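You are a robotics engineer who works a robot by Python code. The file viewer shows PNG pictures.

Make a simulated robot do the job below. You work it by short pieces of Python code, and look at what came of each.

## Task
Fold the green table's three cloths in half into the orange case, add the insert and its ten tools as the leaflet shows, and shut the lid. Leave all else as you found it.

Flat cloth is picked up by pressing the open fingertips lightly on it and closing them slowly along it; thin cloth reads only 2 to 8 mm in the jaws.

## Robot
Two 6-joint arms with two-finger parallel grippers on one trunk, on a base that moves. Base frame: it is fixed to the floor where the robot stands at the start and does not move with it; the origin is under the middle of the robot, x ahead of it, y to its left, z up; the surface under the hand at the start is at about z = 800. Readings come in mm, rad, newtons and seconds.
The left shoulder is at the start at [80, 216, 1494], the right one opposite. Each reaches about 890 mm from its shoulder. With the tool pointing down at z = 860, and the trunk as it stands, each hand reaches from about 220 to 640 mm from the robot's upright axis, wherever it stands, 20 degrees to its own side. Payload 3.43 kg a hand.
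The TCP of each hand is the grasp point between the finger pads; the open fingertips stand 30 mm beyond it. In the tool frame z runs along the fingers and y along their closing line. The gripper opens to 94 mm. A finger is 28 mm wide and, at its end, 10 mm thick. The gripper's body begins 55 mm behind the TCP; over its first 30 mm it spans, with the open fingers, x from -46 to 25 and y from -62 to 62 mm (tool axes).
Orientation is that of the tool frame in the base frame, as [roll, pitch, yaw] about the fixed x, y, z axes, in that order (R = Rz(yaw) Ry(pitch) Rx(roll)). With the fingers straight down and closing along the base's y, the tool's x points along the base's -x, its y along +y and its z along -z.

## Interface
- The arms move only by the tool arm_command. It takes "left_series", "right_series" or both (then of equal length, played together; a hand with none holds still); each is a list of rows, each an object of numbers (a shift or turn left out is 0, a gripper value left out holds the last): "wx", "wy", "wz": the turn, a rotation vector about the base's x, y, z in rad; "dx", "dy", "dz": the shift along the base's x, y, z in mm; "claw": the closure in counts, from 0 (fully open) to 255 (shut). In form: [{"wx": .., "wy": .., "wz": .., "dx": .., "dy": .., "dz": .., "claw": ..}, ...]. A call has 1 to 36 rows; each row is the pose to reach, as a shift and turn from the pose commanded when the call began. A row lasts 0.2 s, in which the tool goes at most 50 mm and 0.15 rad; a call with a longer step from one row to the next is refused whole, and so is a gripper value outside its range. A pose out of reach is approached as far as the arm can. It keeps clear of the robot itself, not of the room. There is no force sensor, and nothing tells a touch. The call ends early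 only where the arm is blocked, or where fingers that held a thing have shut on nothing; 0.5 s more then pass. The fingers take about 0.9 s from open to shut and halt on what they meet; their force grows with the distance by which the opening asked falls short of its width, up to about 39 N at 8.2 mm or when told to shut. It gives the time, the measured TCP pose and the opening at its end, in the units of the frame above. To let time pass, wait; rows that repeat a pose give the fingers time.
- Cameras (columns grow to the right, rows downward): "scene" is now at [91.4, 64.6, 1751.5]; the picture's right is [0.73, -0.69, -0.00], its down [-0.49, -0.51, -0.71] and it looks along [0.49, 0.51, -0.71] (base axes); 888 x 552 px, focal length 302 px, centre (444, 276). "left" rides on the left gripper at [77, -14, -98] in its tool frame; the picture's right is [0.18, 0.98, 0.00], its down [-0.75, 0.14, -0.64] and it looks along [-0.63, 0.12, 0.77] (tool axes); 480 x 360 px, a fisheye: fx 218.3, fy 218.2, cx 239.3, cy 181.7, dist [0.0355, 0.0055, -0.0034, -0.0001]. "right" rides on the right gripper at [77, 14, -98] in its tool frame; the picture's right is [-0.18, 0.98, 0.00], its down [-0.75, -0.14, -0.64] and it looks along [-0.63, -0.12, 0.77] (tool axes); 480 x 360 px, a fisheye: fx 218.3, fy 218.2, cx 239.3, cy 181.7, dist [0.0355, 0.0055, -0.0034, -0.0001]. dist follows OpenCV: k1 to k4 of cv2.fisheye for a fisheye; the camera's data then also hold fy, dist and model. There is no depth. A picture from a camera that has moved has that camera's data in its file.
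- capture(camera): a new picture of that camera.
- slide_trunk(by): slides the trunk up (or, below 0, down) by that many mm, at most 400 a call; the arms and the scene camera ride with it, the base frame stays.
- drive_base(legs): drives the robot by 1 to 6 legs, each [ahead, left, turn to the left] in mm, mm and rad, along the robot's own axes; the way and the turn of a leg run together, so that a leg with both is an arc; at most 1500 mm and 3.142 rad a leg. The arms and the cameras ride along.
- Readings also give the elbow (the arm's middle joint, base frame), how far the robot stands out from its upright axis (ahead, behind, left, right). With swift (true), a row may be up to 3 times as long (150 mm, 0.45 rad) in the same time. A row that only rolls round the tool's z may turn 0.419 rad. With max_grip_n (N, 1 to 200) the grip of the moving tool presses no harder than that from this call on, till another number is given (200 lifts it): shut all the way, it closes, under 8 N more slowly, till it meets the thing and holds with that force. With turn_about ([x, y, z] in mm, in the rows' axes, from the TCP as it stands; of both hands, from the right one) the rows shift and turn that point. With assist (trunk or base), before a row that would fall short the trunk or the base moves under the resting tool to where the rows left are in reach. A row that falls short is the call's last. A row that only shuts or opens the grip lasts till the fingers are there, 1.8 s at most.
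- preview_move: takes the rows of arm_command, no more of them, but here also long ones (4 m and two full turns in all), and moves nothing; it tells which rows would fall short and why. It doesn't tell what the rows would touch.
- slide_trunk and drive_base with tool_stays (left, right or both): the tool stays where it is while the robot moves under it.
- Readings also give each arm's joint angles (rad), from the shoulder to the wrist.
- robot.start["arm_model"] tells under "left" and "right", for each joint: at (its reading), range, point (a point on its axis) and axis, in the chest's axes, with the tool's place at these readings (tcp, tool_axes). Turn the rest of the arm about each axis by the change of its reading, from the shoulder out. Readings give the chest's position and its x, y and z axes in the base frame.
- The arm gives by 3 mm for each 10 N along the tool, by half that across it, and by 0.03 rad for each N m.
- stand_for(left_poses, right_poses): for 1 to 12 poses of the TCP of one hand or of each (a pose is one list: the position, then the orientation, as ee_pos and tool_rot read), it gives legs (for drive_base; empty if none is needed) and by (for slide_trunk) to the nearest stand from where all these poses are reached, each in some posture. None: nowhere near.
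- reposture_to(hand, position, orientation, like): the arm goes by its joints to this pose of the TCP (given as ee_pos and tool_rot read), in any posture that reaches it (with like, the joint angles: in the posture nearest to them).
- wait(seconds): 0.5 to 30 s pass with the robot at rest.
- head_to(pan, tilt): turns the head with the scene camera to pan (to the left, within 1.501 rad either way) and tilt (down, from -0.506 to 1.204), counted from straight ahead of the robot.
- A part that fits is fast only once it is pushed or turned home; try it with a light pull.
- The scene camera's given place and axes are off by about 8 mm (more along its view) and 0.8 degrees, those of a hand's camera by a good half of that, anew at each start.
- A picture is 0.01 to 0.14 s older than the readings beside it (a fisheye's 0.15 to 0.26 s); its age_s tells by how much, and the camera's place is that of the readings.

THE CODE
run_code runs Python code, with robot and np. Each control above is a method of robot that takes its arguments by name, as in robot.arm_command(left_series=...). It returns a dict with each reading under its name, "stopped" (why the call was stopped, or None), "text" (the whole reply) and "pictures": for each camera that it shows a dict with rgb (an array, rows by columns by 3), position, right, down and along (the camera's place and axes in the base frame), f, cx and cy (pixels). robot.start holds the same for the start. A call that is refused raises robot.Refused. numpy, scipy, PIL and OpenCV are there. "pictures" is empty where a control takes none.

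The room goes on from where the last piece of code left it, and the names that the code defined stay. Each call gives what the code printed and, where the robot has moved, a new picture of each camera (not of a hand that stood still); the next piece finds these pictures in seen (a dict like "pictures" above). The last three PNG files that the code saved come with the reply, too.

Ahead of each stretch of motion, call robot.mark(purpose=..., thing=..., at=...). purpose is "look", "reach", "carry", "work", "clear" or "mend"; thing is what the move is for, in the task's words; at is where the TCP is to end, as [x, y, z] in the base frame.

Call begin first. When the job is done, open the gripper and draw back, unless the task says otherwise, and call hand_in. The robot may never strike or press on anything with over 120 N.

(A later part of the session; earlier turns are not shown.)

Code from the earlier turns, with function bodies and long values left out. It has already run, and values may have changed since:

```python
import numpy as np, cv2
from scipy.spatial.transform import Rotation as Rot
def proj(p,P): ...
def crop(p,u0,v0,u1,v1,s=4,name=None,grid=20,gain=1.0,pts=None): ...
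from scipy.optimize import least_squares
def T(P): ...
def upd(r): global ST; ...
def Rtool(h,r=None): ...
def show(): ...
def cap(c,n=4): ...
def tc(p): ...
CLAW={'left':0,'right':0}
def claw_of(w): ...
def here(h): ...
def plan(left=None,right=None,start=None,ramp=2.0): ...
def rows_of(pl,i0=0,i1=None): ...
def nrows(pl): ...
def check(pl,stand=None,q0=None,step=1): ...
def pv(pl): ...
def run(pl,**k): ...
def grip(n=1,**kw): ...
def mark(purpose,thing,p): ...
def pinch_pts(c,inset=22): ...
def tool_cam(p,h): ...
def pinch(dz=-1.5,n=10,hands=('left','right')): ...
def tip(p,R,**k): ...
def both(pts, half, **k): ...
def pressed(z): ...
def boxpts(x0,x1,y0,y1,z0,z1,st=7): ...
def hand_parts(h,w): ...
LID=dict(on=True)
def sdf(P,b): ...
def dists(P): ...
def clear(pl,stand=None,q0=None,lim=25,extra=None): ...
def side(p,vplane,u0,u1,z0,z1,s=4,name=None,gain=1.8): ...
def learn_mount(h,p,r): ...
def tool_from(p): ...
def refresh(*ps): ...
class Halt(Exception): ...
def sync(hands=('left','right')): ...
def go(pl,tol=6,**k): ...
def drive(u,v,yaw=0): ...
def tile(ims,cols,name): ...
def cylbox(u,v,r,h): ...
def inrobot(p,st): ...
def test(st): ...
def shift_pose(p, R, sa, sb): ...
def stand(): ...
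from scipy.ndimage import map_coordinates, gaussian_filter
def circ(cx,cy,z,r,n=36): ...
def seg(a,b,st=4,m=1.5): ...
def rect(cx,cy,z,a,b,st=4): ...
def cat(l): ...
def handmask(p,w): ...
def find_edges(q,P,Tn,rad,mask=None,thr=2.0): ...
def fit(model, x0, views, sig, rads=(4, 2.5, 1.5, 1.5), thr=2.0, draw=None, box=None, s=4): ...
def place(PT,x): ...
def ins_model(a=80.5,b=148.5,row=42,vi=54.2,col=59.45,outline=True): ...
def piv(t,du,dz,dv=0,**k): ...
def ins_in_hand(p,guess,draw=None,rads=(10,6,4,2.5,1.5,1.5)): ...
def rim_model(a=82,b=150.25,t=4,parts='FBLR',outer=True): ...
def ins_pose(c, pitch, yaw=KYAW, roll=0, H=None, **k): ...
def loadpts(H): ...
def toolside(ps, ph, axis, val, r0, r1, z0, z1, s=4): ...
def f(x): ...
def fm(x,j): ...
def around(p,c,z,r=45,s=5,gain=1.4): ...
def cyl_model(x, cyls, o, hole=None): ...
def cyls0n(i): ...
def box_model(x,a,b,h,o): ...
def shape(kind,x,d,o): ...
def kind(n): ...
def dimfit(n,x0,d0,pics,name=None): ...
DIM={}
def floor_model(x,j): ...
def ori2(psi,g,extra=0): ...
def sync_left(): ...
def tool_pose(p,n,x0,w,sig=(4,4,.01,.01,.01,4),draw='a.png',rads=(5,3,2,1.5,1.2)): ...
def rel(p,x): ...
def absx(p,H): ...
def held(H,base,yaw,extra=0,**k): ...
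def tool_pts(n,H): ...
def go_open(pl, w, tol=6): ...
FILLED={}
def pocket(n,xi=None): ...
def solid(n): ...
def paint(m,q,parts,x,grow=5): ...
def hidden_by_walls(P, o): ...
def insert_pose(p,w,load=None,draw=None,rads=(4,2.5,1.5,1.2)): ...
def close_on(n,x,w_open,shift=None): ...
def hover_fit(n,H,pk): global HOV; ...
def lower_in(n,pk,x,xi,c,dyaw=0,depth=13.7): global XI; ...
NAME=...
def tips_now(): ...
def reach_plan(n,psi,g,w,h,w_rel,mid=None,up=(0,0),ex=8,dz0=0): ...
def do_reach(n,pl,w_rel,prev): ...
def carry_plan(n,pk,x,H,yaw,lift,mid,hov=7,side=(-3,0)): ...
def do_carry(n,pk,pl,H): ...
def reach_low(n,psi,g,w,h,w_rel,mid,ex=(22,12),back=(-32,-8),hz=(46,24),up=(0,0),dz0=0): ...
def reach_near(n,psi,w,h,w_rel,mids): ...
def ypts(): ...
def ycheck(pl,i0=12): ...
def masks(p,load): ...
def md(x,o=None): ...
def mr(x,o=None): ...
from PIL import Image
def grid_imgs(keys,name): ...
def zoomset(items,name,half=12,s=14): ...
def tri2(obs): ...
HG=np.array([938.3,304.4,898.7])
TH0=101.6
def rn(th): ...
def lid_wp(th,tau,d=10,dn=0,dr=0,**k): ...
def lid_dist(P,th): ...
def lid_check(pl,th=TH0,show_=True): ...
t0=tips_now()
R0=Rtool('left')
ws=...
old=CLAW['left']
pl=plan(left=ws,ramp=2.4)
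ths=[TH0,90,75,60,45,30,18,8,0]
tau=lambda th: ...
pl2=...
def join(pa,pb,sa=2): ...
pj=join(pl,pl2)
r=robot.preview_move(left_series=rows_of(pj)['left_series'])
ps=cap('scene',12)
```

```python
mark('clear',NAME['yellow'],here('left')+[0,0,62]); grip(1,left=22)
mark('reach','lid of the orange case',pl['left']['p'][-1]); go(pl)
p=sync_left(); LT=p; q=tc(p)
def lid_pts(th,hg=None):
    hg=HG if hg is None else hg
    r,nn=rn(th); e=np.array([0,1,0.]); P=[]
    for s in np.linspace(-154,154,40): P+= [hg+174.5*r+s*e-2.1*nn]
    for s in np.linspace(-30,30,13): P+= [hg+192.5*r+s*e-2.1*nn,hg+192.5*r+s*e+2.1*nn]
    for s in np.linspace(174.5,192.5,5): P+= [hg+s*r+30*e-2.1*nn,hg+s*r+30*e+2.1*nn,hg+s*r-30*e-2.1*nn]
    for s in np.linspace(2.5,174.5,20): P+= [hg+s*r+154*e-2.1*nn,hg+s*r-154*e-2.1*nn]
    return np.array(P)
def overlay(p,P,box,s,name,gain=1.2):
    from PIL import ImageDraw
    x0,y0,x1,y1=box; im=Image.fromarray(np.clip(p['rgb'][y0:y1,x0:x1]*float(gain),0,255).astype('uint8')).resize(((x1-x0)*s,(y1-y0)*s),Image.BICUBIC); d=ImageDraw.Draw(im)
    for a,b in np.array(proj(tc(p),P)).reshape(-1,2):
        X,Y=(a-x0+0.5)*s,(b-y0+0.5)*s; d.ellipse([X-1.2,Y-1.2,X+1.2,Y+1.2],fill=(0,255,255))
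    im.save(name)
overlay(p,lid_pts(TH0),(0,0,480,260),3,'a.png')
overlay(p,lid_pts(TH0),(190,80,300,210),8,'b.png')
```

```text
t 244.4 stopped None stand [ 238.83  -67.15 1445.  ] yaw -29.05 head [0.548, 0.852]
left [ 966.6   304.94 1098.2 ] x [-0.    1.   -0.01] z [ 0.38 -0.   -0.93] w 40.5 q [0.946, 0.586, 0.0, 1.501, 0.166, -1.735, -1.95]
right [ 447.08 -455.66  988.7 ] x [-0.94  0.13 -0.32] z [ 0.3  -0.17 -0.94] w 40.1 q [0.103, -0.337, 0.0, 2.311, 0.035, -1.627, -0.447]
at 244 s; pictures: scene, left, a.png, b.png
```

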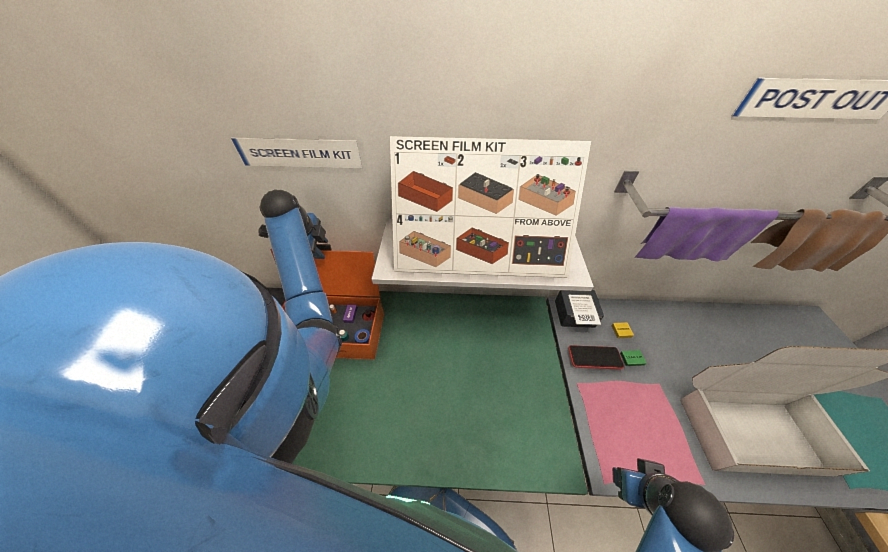

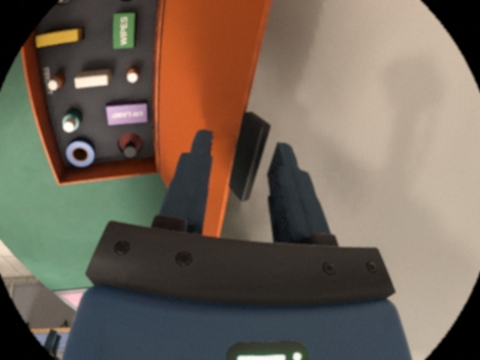

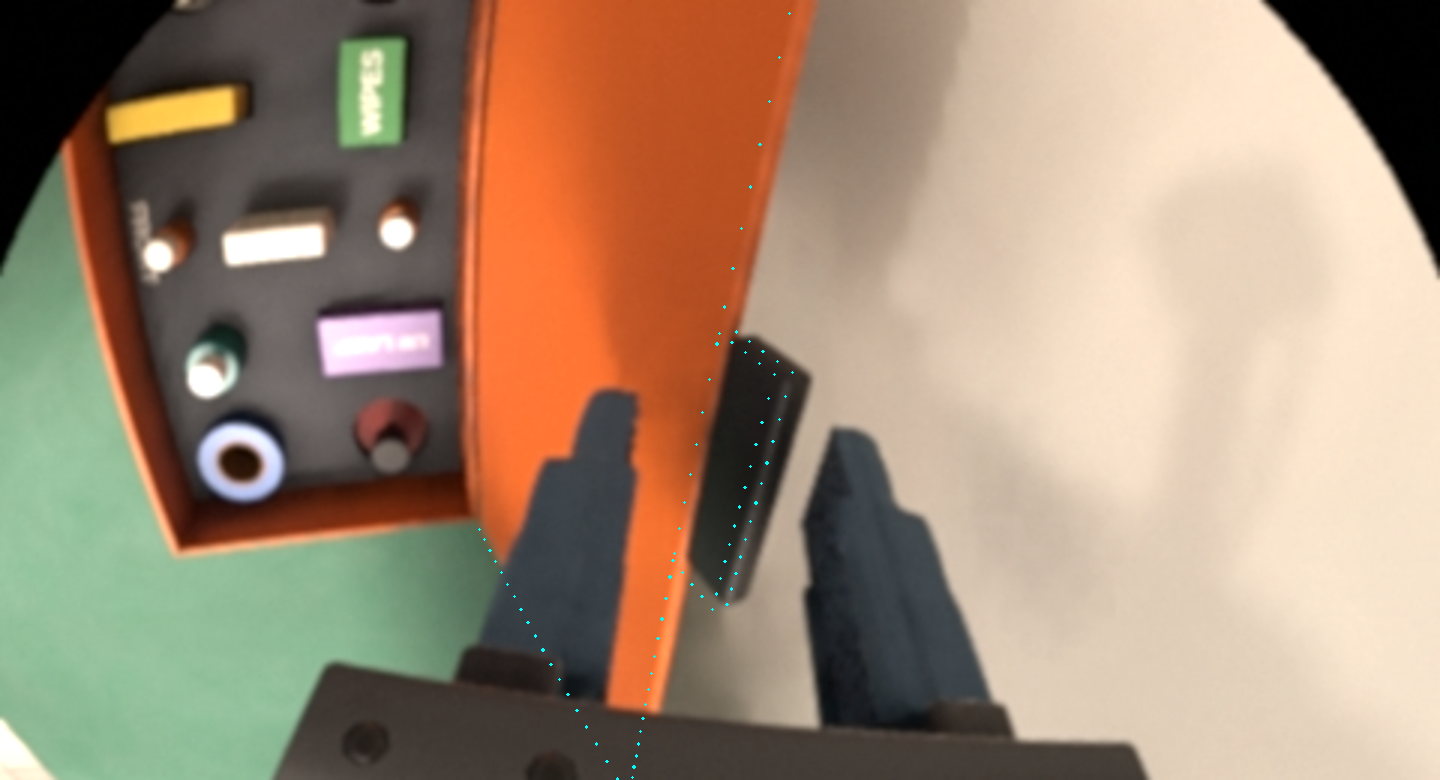

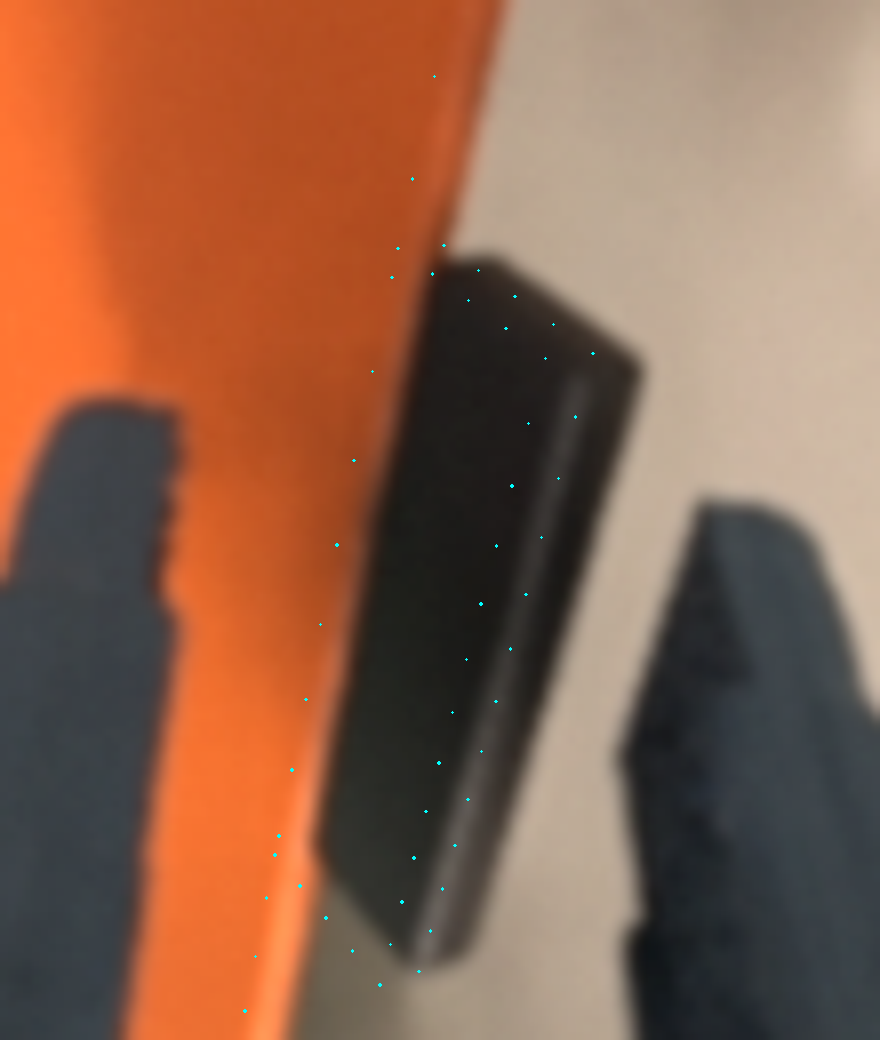

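```python
obs=[((1,0,1),(262.6,126.0)),((1,1,1),(270.1,125.2)),((1,0,-1),(241.0,200.5)),((1,1,-1),(248.2,198.9)),((0,1,1),(251.4,111.5)),((0,0,1),(243.5,112.5)),((0,0,-1),(229,185.7))]
r,nn=rn(TH0)
def tabres(z):
    r0,r1,n0,n1,vc,hw=z
    P=np.array([HG+(r1 if a else r0)*r+(n1 if b else n0)*nn+[0,vc+c_*hw,0] for (a,b,c_),_ in obs])
    return np.r_[(np.array(proj(q,P)).reshape(-1,2)-np.array([o for _,o in obs])).ravel(),(hw-30)/0.7,(r0-174.5)/1.5]
s=least_squares(tabres,[174.5,192.5,0,5,0,30]); print(np.round(s.x,1),np.round(s.fun,1))
# tops of the tools as they should stand
P=[]
for pk,(nm,xx) in FILLED.items():
    c_=pocket(pk); k=kind(nm); D=DIM[k]
    if k in('purple','green','yellow'):
        a=np.radians(xx[5]); e1=np.array([np.cos(a),np.sin(a),0]); e2=np.array([-np.sin(a),np.cos(a),0])
        for s1 in np.linspace(-1,1,7):
            for s2 in (-1,1): P.append(np.r_[c_[:2],841.4+D[2]]+s1*D[0]*e1+s2*D[1]*e2)
    else:
        rr,hh={'cup':(D[2] if k=='cup' else 0,34.2),'tape':(23,27.4),'vial':(6.56,42.9),'teal':(8.1,45.4),'jar':(16.8,29.5)}[k]
        for a in np.linspace(0,2*np.pi,12,endpoint=False): P.append([c_[0]+rr*np.cos(a),c_[1]+rr*np.sin(a),841.4+hh])
p8=cap('left',6)
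overlay(LT,np.array(P),(20,0,170,190),6,'a.png',gain=1.1)
```

```text
[173.9 191.9   2.3   8.1  -1.3  29.6] [-0.2 -0.2  0.  -0.2  0.3  0.6 -0.4 -0.   0.3  0.4  0.6 -0.1 -0.7 -0.3 -0.6 -0.4]
at 244 s; pictures: a.png
```

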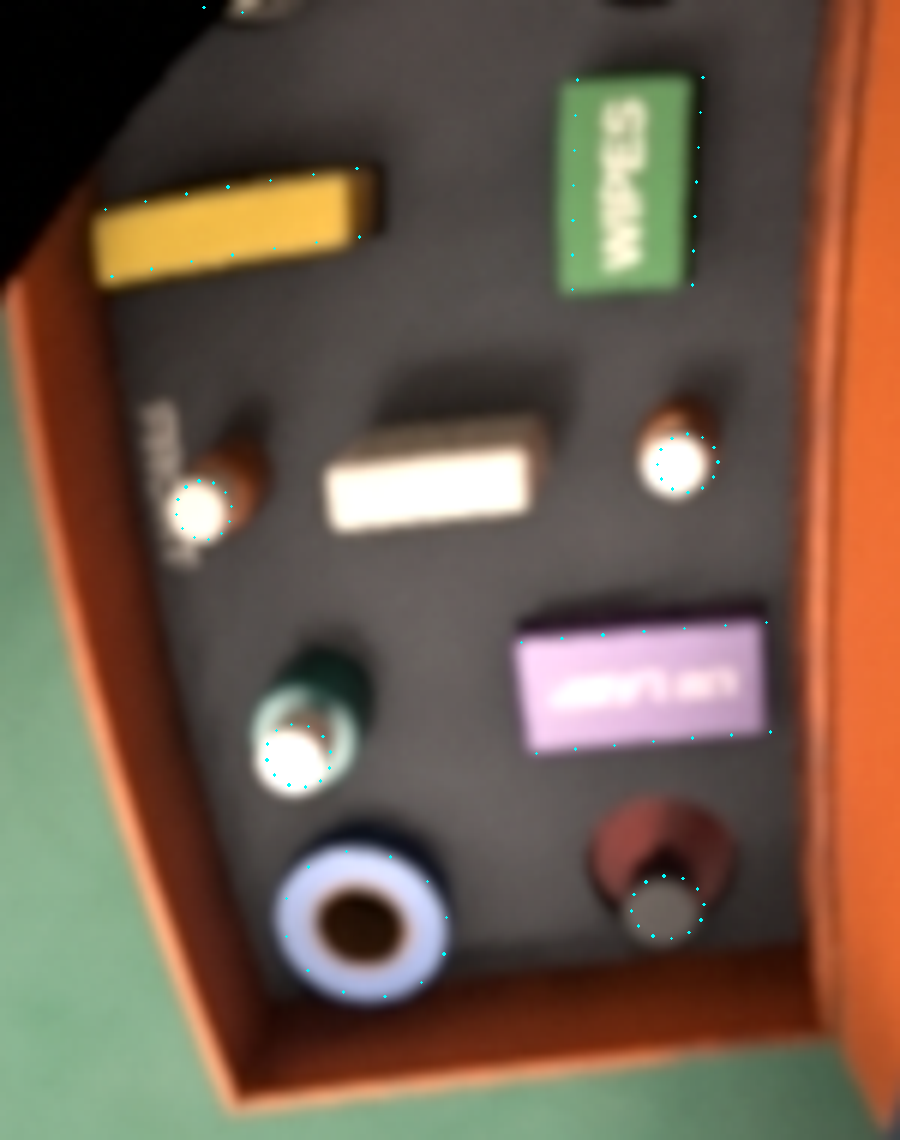

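```python
TH0=102.2
tau=lambda th:22+(55-22)*(TH0-th)/TH0
dep=lambda th:10+5*(TH0-th)/TH0
dnn=lambda th:0.3+3.0*min(1,(TH0-th)/40)
def sw(th,v=25,dz=0,w=26):
    wp=lid_wp(th,tau(th),d=dep(th),dn=dnn(th),w=w,v=v); return wp
def lid_dist(P,th):
    r,nn=rn(th); d=P-HG; loc=np.c_[d@r,d[:,1],d@nn]
    def bx(c,h):
        q_=np.abs(loc-c)-h; return np.linalg.norm(np.maximum(q_,0),axis=1)+np.minimum(q_.max(1),0)
    return np.minimum(bx([88.5,0,0],[86,154,2.1]),bx([183,0,3.3],[9,30,3]))
# finger-to-lid gaps along the swing
for th in [102.2,95,86,70,50,30,15,0]:
    R_=ori2(-90,0,tau(th)); r,nn=rn(th); zt=T(R_[:,2]); tcp=HG+185*r+dnn(th)*nn+(dep(th)-30)*zt
    pts=np.array(hand_parts('left',26)['finger'][0]); M=np.array([T(R_[:,i]) for i in range(3)]).T
    P=pts@M.T+tcp; dd=lid_dist(P,th); print(th,round(dd[pts[:,1]>0].min(),1),round(dd[pts[:,1]<0].min(),1),'inner finger max u',round(P[pts[:,1]<0][:,0].max(),1))
pl=plan(left=[sw(100.5,v=5),sw(94,v=13),sw(86,v=13)],ramp=2.0); LID['on']=False; clear(pl,lim=20)
print(np.round(pl['left']['p'],1).tolist(),pl['left']['c'])
```

```text
102.2 4.4 2.7 inner finger max u 969.4
95 4.9 3.3 inner finger max u 947.7
86 5.9 4.1 inner finger max u 920.3
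70 8.0 5.4 inner finger max u 872.8
50 9.8 7.8 inner finger max u 819.7
30 7.3 8.5 inner finger max u 780.2
15 5.9 7.5 inner finger max u 763.1
0 3.2 6.6 inner finger max u 758.1
left rows 7 ik err 0.0 at 0 qmin [ 0.94  0.43  1.5   0.16 -1.75 -1.98] qmax [ 1.    0.59  1.75  0.22 -1.73 -1.95]
   near: {}
[[967.2, 304.4, 1098.5], [963.2, 304.4, 1099.2], [952.0, 304.4, 1100.5], [940.7, 304.4, 1101.0], [929.4, 304.4, 1100.9], [920.9, 304.4, 1100.6], [918.1, 304.4, 1100.4]] [157.95 184.47 184.47 184.47 184.47 184.47 184.47]
at 244 s; pictures: none, as the robot has not moved
```

```python
mark('work','lid of the orange case',np.array([737,304,912.])); go(pl)
p=sync_left()
def lid_pts(th):
    r,nn=rn(th); e=np.array([0,1,0.]); P=[]
    for s in np.linspace(-154,154,40): P+= [HG+174.5*r+s*e-2.1*nn]
    for s in np.linspace(-30,30,13): P+= [HG+192*r+(s-1)*e+0.3*nn,HG+192*r+(s-1)*e+6.2*nn]
    for s in np.linspace(174,192,5): P+= [HG+s*r+29*e+0.3*nn,HG+s*r+29*e+6.2*nn]
    for s in np.linspace(2.5,174.5,20): P+= [HG+s*r+154*e-2.1*nn,HG+s*r-154*e-2.1*nn]
    return np.array(P)
RIMP=place(rim_model(),np.array([850.0,304.4,896.4,0,0,0.2]))[0][::2]
overlay(p,np.vstack([lid_pts(88),RIMP]),(0,0,480,260),3,'a.png')
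ps2=cap('scene',4); tile([crop(ps,300,240,400,370,6,grid=10),crop(ps2,300,240,400,370,6,grid=10)],'b.png')
```

```text
t 246.1 stopped None stand [ 238.58  -67.27 1445.  ] yaw -29.05 head [0.548, 0.85]
left [ 917.14  305.31 1100.6 ] x [-0.  1.  0.] z [ 0.46  0.   -0.89] w 27.5 q [1.005, 0.429, 0.0, 1.751, 0.225, -1.749, -1.981]
right [ 446.95 -455.72  988.7 ] x [-0.94  0.13 -0.32] z [ 0.3  -0.17 -0.94] w 40.1 q [0.103, -0.337, 0.0, 2.311, 0.035, -1.627, -0.447]
Traceback (most recent call last):
  File "code142", line 12, in <module>
    ps2=cap('scene',4); tile([crop(ps,300,240,400,370,6,grid=10),crop(ps2,300,240,400,370,6,grid=10)],'b.png')
                        ~~~~^^^^^^^^^^^^^^^^^^^^^^^^^^^^^^^^^^^^^^^^^^^^^^^^^^^^^^^^^^^^^^^^^^^^^^^^^^^^^^^^^^
TypeError: tile() missing 1 required positional argument: 'name'
at 246 s; pictures: scene, left, a.png
```

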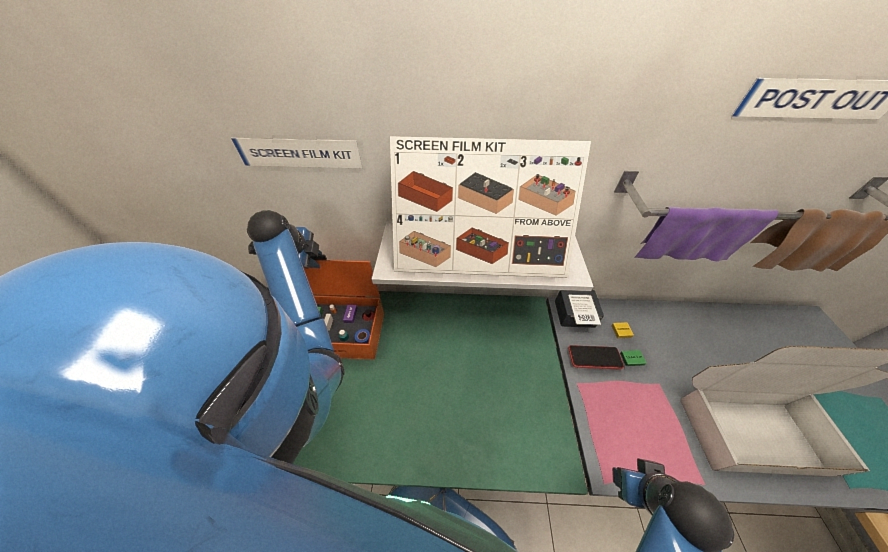

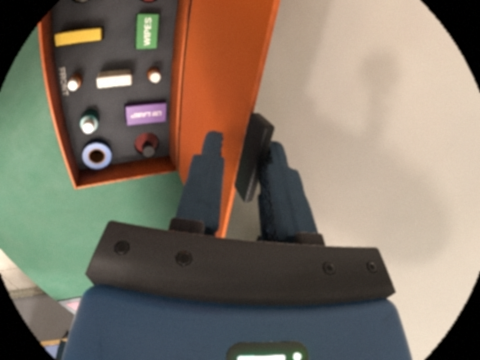

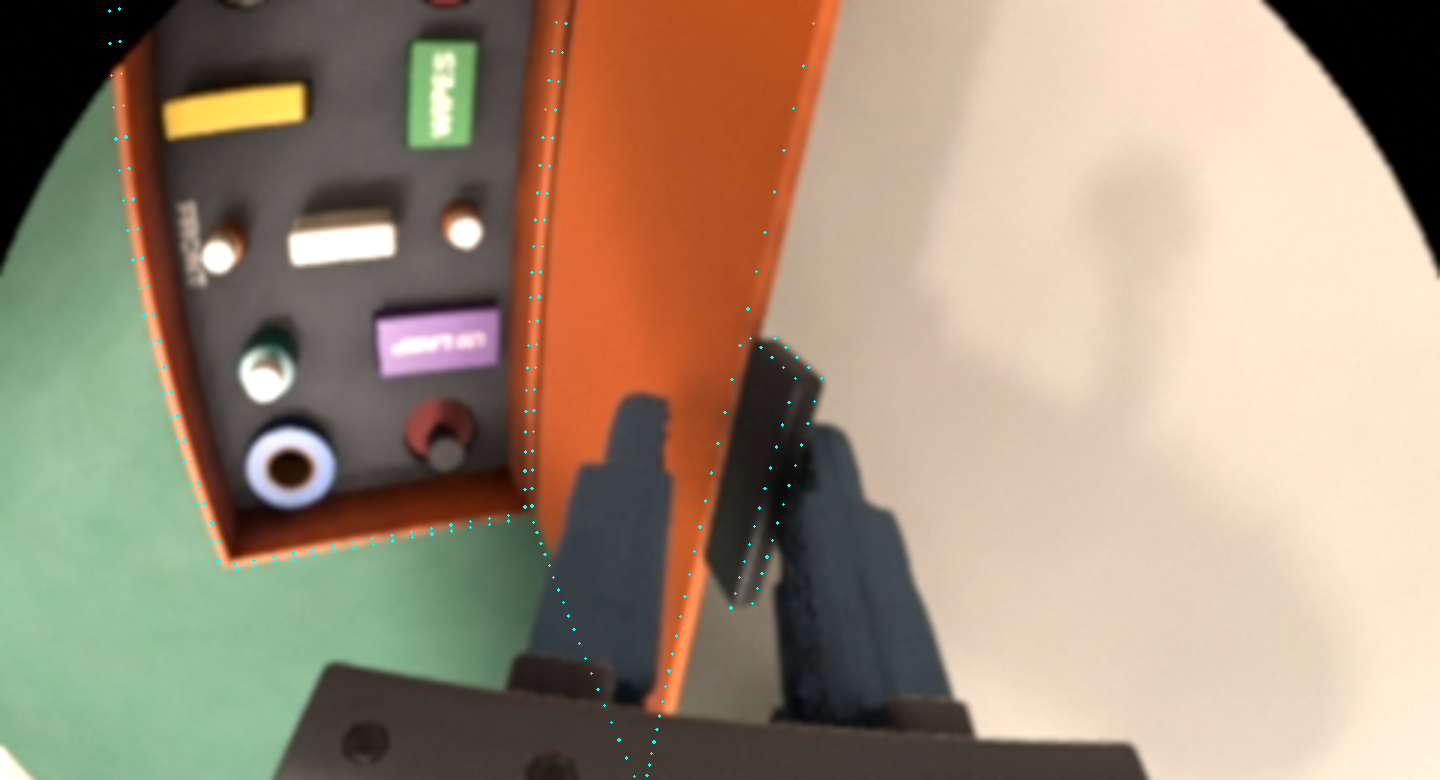

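```python
def sw_end(dz,v):
    r,nn=rn(0); R=ori2(-90,0,tau(0)); return tip(HG+185*r+(dnn(0)+dz)*nn+dep(0)*T(R[:,2]),R,w=26,v=v)
pl=plan(left=[sw(76,v=22),sw(64,v=26),sw(52,v=26),sw(40,v=26),sw(28,v=26),sw(17,v=22),sw(8,v=15),sw(2.5,v=9),sw_end(-3.5,v=5)],ramp=2.0); clear(pl,lim=20)
print(np.round(pl['left']['p'],0).tolist())
go(pl)
p=sync_left(); LC1=p
overlay(p,np.vstack([lid_pts(0),RIMP]),(0,0,480,260),3,'a.png')
crop(p,190,60,310,220,7,name='b.png',grid=10,gain=1.3)
```

```text
left rows 18 ik err 0.0 at 13 qmin [ 1.01 -0.22  1.72  0.23 -1.74 -2.81] qmax [ 1.45  0.41  2.06  0.89 -1.03 -1.98]
   near: {('finger', 'front'): (5.6, 13)}
[[913.0, 305.0, 1100.0], [897.0, 304.0, 1097.0], [874.0, 304.0, 1091.0], [851.0, 304.0, 1082.0], [829.0, 304.0, 1069.0], [808.0, 304.0, 1054.0], [790.0, 304.0, 1036.0], [775.0, 304.0, 1016.0], [762.0, 304.0, 995.0], [754.0, 304.0, 976.0], [748.0, 304.0, 959.0], [745.0, 304.0, 944.0], [743.0, 304.0, 933.0], [742.0, 304.0, 924.0], [741.0, 304.0, 917.0], [741.0, 304.0, 912.0], [741.0, 304.0, 908.0], [741.0, 304.0, 907.0]]
t 250.2 stopped None stand [ 238.16  -67.55 1445.  ] yaw -29.05 head [0.548, 0.852]
left [740.73 305.35 910.4 ] x [-0.  1.  0.] z [ 0.82  0.   -0.57] w 25.8 q [1.457, -0.215, 0.0, 1.724, 0.892, -1.031, -2.812]
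right [ 446.57 -455.91  988.4 ] x [-0.94  0.13 -0.32] z [ 0.3  -0.17 -0.94] w 40.1 q [0.103, -0.337, 0.0, 2.311, 0.035, -1.625, -0.447]
at 250 s; pictures: scene, left, a.png, b.png
```

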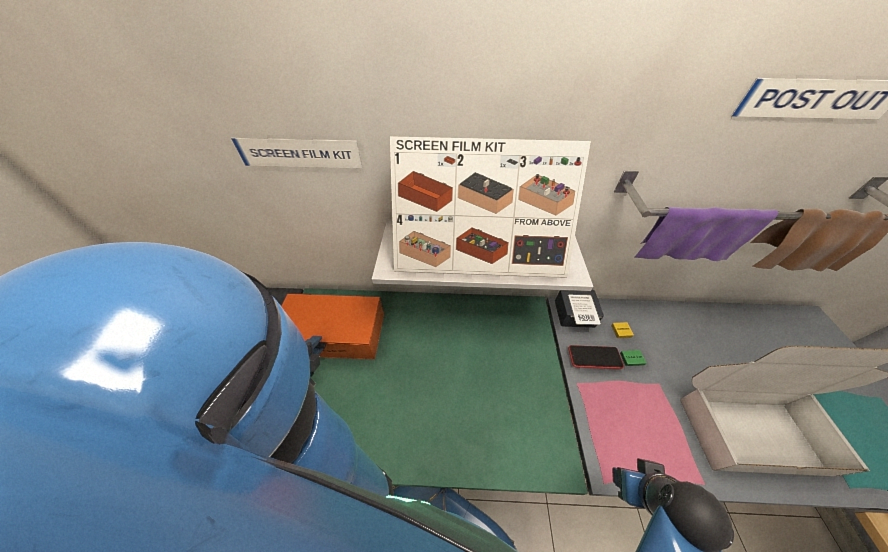

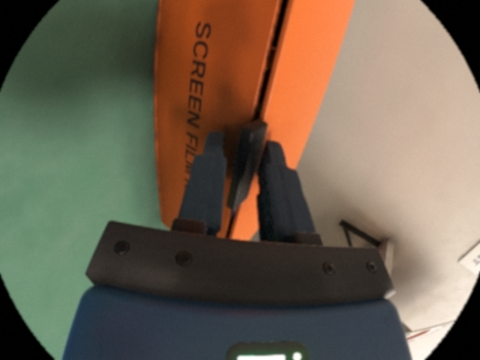

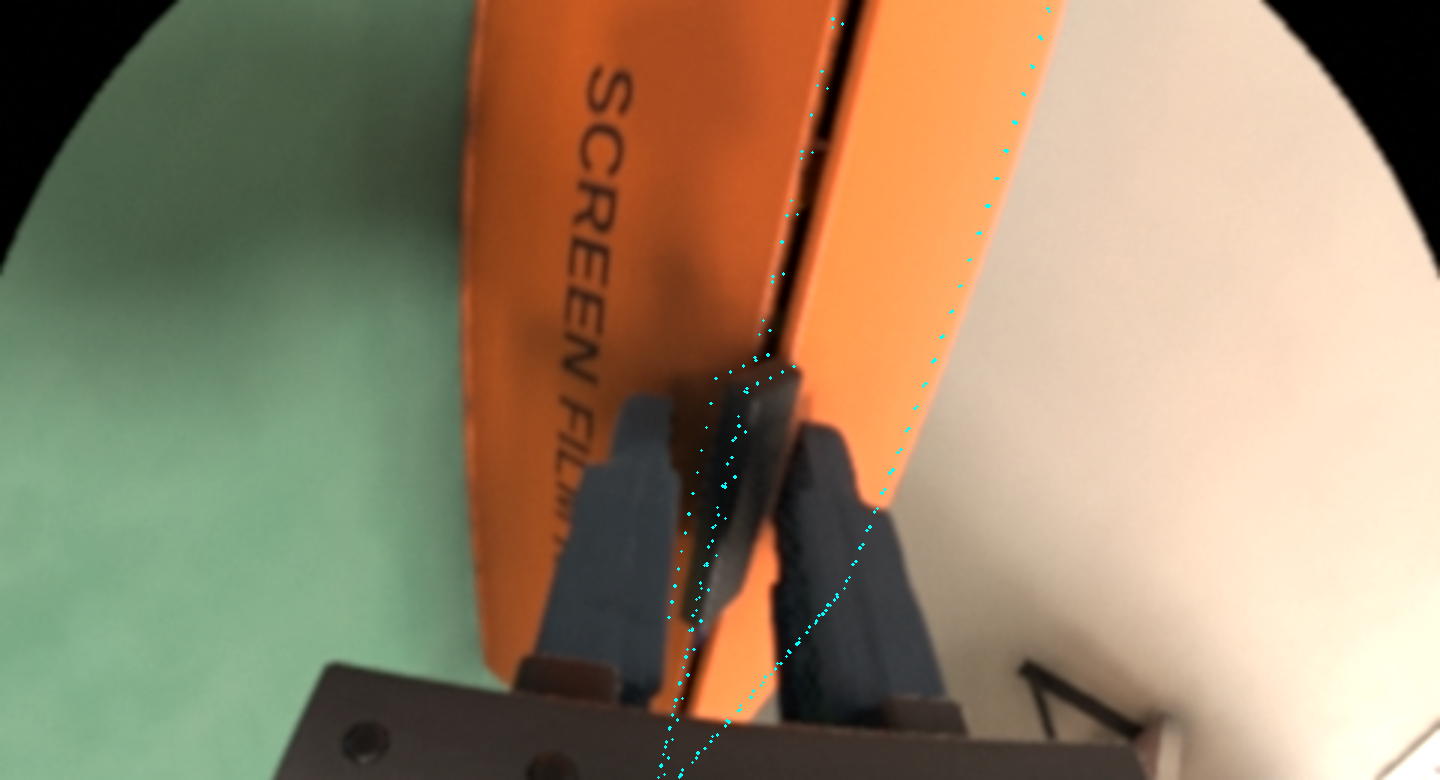

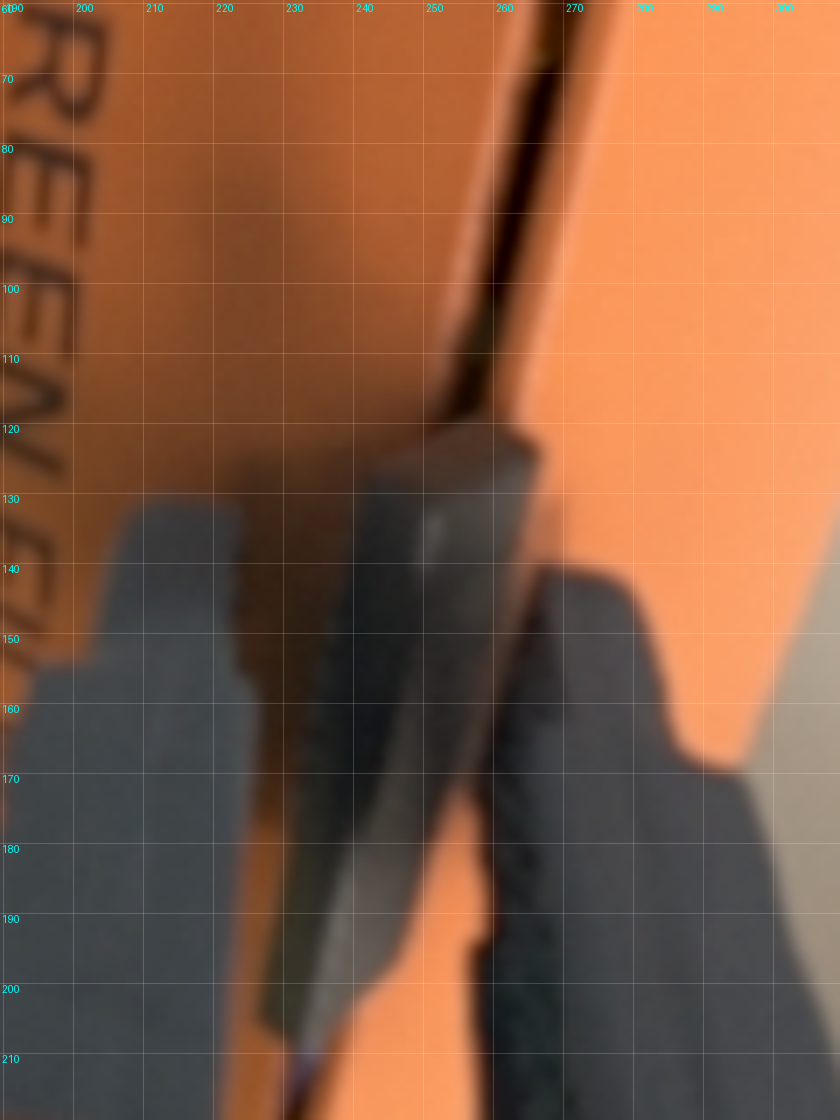

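```python
q=tc(p); print(q['position'])
pa=cap('left',8)
def prof(p,u,v0,v1,zs):
    q=tc(p); out=[]
    for z in zs:
        P=np.array([[u,v,z] for v in np.linspace(v0,v1,25)]); uv=np.array(proj(q,P)).reshape(-1,2)
        out.append([map_coordinates(p['rgb'][:,:,k].astype(float),[uv[:,1],uv[:,0]],order=1).mean() for k in range(3)])
    return np.array(out)
zs=np.arange(890,910,0.5)
pp2=dict(p); pp2['rgb']=pa['rgb']
A=prof(pp2,764,352,385,zs)
for z,a in zip(zs,A): print(z,np.round(a))
ps2=cap('scene',12); crop(ps2,295,285,395,365,12,name='a.png',grid=10)
pr=cap('right',6); Image.fromarray(pr['rgb']).resize((960,720),Image.LANCZOS).save('b.png')
```

```text
[655.56 381.32 951.26]
890.0 [169.  76.  33.]
890.5 [170.  76.  33.]
891.0 [170.  77.  34.]
891.5 [170.  77.  34.]
892.0 [170.  77.  34.]
892.5 [170.  77.  34.]
893.0 [171.  77.  34.]
893.5 [170.  77.  34.]
894.0 [171.  76.  33.]
894.5 [174.  78.  35.]
895.0 [182.  85.  42.]
895.5 [191.  95.  53.]
896.0 [192.  99.  59.]
896.5 [177.  91.  54.]
897.0 [147.  73.  41.]
897.5 [113.  52.  26.]
898.0 [79. 33. 13.]
898.5 [51. 18.  4.]
899.0 [31.  8.  1.]
899.5 [23.  5.  1.]
900.0 [28.  6.  1.]
900.5 [48. 16.  4.]
901.0 [81. 34. 13.]
901.5 [116.  53.  24.]
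902.0 [145.  68.  32.]
902.5 [166.  77.  36.]
903.0 [183.  85.  40.]
903.5 [204.  99.  52.]
904.0 [228. 117.  66.]
904.5 [245. 130.  75.]
905.0 [251. 133.  74.]
905.5 [251. 132.  69.]
906.0 [251. 131.  67.]
906.5 [252. 131.  66.]
907.0 [252. 132.  66.]
907.5 [252. 132.  66.]
908.0 [252. 132.  67.]
908.5 [252. 132.  67.]
909.0 [252. 133.  67.]
909.5 [252. 133.  68.]
at 250 s; pictures: a.png, b.png
```

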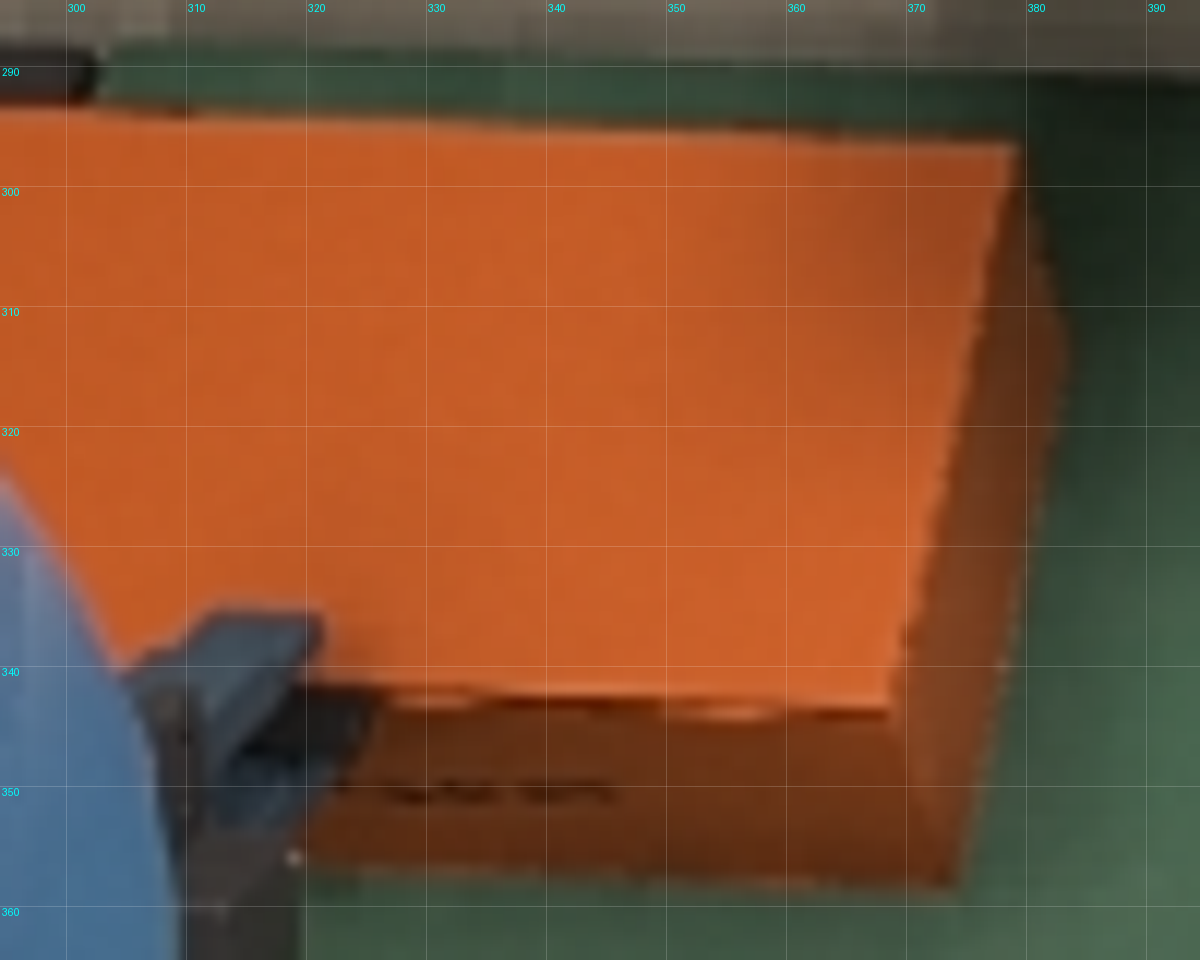

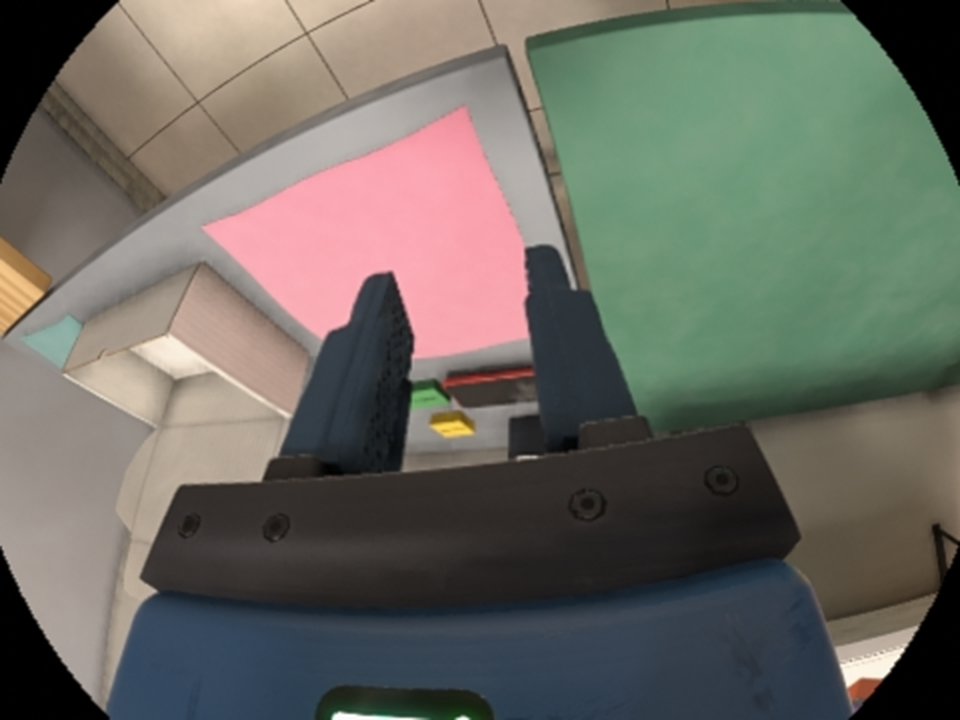

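```python
def prof2(p,P0,P1,dirv,ss,n=40):
    q=tc(p); out=[]
    for s_ in ss:
        P=np.linspace(np.array(P0,float),np.array(P1,float),n)+s_*np.array(dirv,float); uv=np.array(proj(q,P)).reshape(-1,2)
        out.append([map_coordinates(p['rgb'][:,:,k].astype(float),[uv[:,1],uv[:,0]],order=1).mean() for k in range(3)])
    return np.array(out)
def edge_at(A,ss,ch=lambda A:A[:,0]-A[:,1]):
    f_=ch(A); d=np.abs(np.gradient(f_,ss)); k=np.argmax(d); w_=np.where(d>0.4*d[k],d,0); 
    lo=k;hi=k
    while lo>0 and w_[lo-1]>0: lo-=1
    while hi<len(ss)-1 and w_[hi+1]>0: hi+=1
    return round(float((ss[lo:hi+1]*d[lo:hi+1]).sum()/d[lo:hi+1].sum()),2)
ss=np.arange(-12,20,0.25)
print('hand camera: rear silhouette z', [896.4+edge_at(prof2(pp2,[936,a,896.4],[936,b,896.4],[0,0,1],ss),ss,lambda A:A[:,2]) for a,b in [(250,290),(300,340),(350,400),(400,440)]])
print('hand camera: case foot z', [800+edge_at(prof2(pp2,[764,a,800],[764,b,800],[0,0,1],ss),ss) for a,b in [(200,260),(270,330),(340,400)]])
import matplotlib; matplotlib.use('Agg')
```

```text
hand camera: rear silhouette z [900.1999999999999, 900.26, 900.3299999999999, 900.4399999999999]
hand camera: case foot z [802.12, 801.6, 801.04]
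Traceback (most recent call last):
  File "code145", line 16, in <module>
    import matplotlib; matplotlib.use('Agg')
    ^^^^^^^^^^^^^^^^^
ModuleNotFoundError: No module named 'matplotlib'
at 250 s; pictures: none, as the robot has not moved
```

```python
ss=np.arange(-20,30,0.5)
for nm,pic in [('open',ps),('shut',ps2)]:
    print(nm,'foot front',edge_at(prof2(pic,[764,170,800],[764,250,800],[0,0,1],ss),ss),
      'shelf edge',edge_at(prof2(pic,[806,0,1120],[806,100,1120],[0,0,1],np.arange(-10,10,0.5)),np.arange(-10,10,0.5),lambda A:A.sum(1)))
    for lab,P0,P1 in [('front',[764,165,896.4],[764,250,896.4]),('rear',[936,260,896.4],[936,340,896.4]),('side front',[775,150.3,896.4],[815,150.3,896.4]),('side mid',[830,150.3,896.4],[870,150.3,896.4]),('side rear',[885,150.3,896.4],[925,150.3,896.4])]:
        s2=np.arange(-12,24,2.); A=prof2(pic,P0,P1,[0,0,1],s2); print('  ',lab,np.round(A[:,0]).astype(int).tolist())
print(np.arange(-12,24,2.))
```

```text
open foot front -3.53 shelf edge 7.98
   front [128, 132, 140, 152, 164, 169, 156, 134, 109, 89, 72, 61, 56, 53, 51, 49, 49, 48]
   rear [115, 126, 136, 138, 128, 109, 95, 95, 108, 125, 136, 140, 141, 141, 141, 141, 141, 141]
   side front [137, 140, 144, 149, 154, 159, 161, 161, 156, 148, 136, 123, 109, 97, 87, 79, 72, 67]
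   side mid [115, 119, 123, 128, 133, 138, 141, 143, 141, 135, 126, 115, 103, 92, 82, 73, 66, 61]
   side rear [78, 78, 79, 80, 81, 83, 84, 86, 86, 85, 83, 80, 76, 72, 69, 68, 68, 69]
shut foot front -3.55 shelf edge 7.96
   front [108, 110, 115, 120, 124, 126, 136, 154, 175, 190, 197, 200, 200, 200, 200, 200, 200, 200]
   rear [193, 192, 190, 187, 181, 171, 154, 131, 110, 91, 77, 68, 62, 59, 58, 56, 56, 55]
   side front [137, 140, 144, 149, 155, 162, 168, 174, 181, 187, 192, 196, 199, 201, 202, 202, 202, 202]
   side mid [115, 118, 122, 127, 132, 138, 144, 151, 157, 162, 166, 170, 172, 173, 173, 173, 173, 173]
   side rear [84, 85, 87, 89, 93, 98, 103, 110, 117, 124, 131, 136, 141, 143, 144, 143, 141, 138]
[-12. -10.  -8.  -6.  -4.  -2.   0.   2.   4.   6.   8.  10.  12.  14.  16.  18.  20.  22.]
at 250 s; pictures: none, as the robot has not moved
```

```python
print('here',here('left'))
mark('work','lid of the orange case',here('left')-[0,0,4])
cl=float(CLAW['left'])
r=robot.arm_command(left_series=[dict(dz=d,claw=cl) for d in (-1.3,-2.6,-4.0,-4.0)],max_grip_n=200); upd(r); print(r['stopped']); show()
p=sync_left(); LC2=p
pa=cap('left',6); pp3=dict(p); pp3['rgb']=pa['rgb']
A=prof(pp3,764,352,385,zs); print([(float(z),int(a[0])) for z,a in zip(zs,A)])
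Image.fromarray(np.hstack([np.array(crop(pp2,200,20,310,220,5,grid=10)),np.array(crop(pp3,200,20,310,220,5,grid=10))])).save('a.png')
```

```text
here [742.08 304.85 910.63]
None
t 251.1 stopped None stand [ 238.09  -67.74 1445.1 ] yaw -29.05 head [0.548, 0.852]
left [740.54 305.41 906.9 ] x [-0.    1.    0.01] z [ 0.82  0.   -0.57] w 26.2 q [1.459, -0.213, 0.0, 1.71, 0.901, -1.025, -2.826]
right [ 446.54 -456.    988.6 ] x [-0.94  0.13 -0.32] z [ 0.3  -0.17 -0.94] w 40.1 q [0.103, -0.337, 0.0, 2.311, 0.035, -1.627, -0.447]
[(890.0, 162), (890.5, 162), (891.0, 162), (891.5, 162), (892.0, 162), (892.5, 161), (893.0, 161), (893.5, 161), (894.0, 162), (894.5, 165), (895.0, 172), (895.5, 175), (896.0, 163), (896.5, 137), (897.0, 110), (897.5, 104), (898.0, 119), (898.5, 140), (899.0, 157), (899.5, 174), (900.0, 197), (900.5, 220), (901.0, 237), (901.5, 243), (902.0, 244), (902.5, 244), (903.0, 244), (903.5, 245), (904.0, 245), (904.5, 245), (905.0, 245), (905.5, 245), (906.0, 245), (906.5, 245), (907.0, 245), (907.5, 245), (908.0, 245), (908.5, 245), (909.0, 245), (909.5, 245)]
at 251 s; pictures: scene, left, a.png
```

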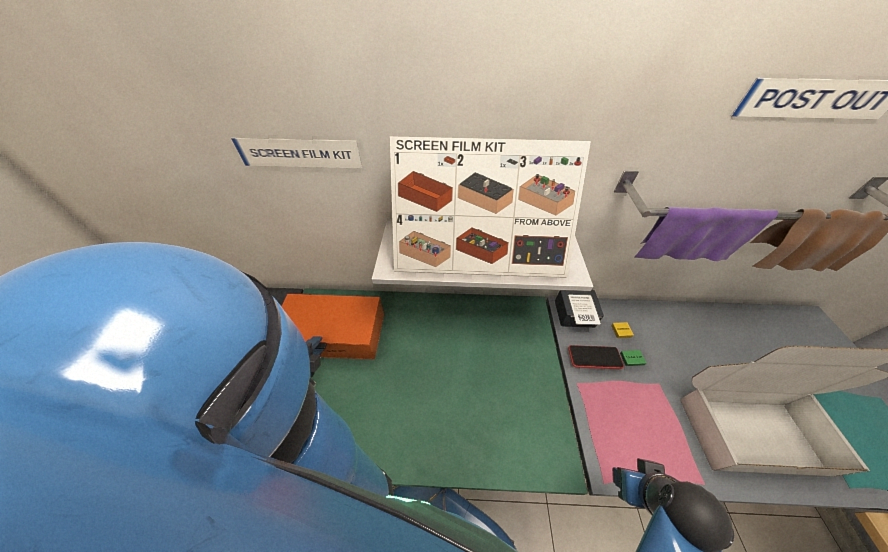

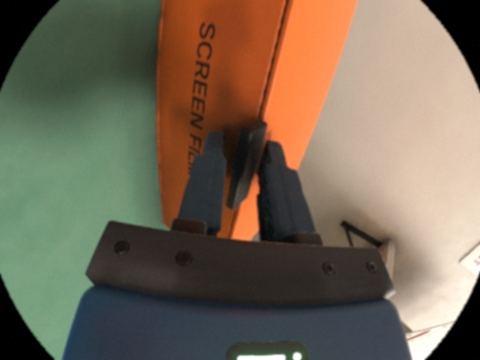

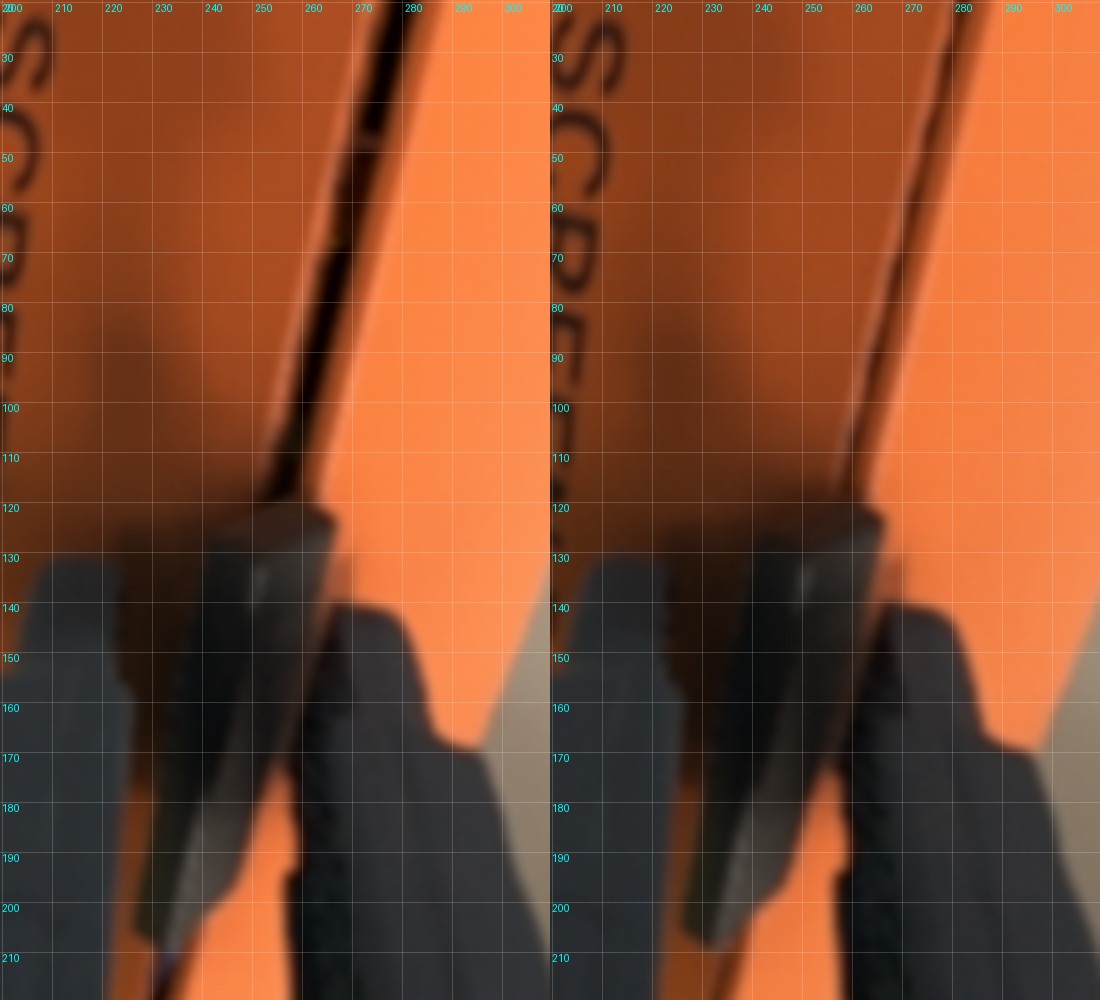

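```python
r=robot.arm_command(left_series=[dict(dz=d,claw=cl) for d in (-1.3,-2.6,-3.8,-3.8)]); upd(r); print(r['stopped']); show()
p=sync_left(); LC3=p
pa=cap('left',6); pp4=dict(p); pp4['rgb']=pa['rgb']
A=prof(pp4,764,352,385,zs); print([(float(z),int(a[0])) for z,a in zip(zs,A)][6:28])
Image.fromarray(np.hstack([np.array(crop(pp3,200,20,310,220,5,grid=10)),np.array(crop(pp4,200,20,310,220,5,grid=10))])).save('a.png')
```

```text
None
t 252.0 stopped None stand [ 237.29  -68.52 1445.1 ] yaw -29.05 head [0.548, 0.852]
left [740.32 305.39 906.3 ] x [-0.    1.    0.01] z [ 0.83  0.   -0.56] w 26.9 q [1.461, -0.211, 0.0, 1.702, 0.913, -1.019, -2.838]
right [ 446.02 -456.56  988.4 ] x [-0.94  0.13 -0.32] z [ 0.3  -0.17 -0.94] w 40.1 q [0.103, -0.337, 0.0, 2.311, 0.035, -1.625, -0.447]
[(893.0, 173), (893.5, 173), (894.0, 172), (894.5, 173), (895.0, 177), (895.5, 185), (896.0, 188), (896.5, 177), (897.0, 152), (897.5, 132), (898.0, 133), (898.5, 149), (899.0, 166), (899.5, 184), (900.0, 208), (900.5, 233), (901.0, 250), (901.5, 254), (902.0, 254), (902.5, 254), (903.0, 254), (903.5, 254)]
at 252 s; pictures: scene, a.png
```

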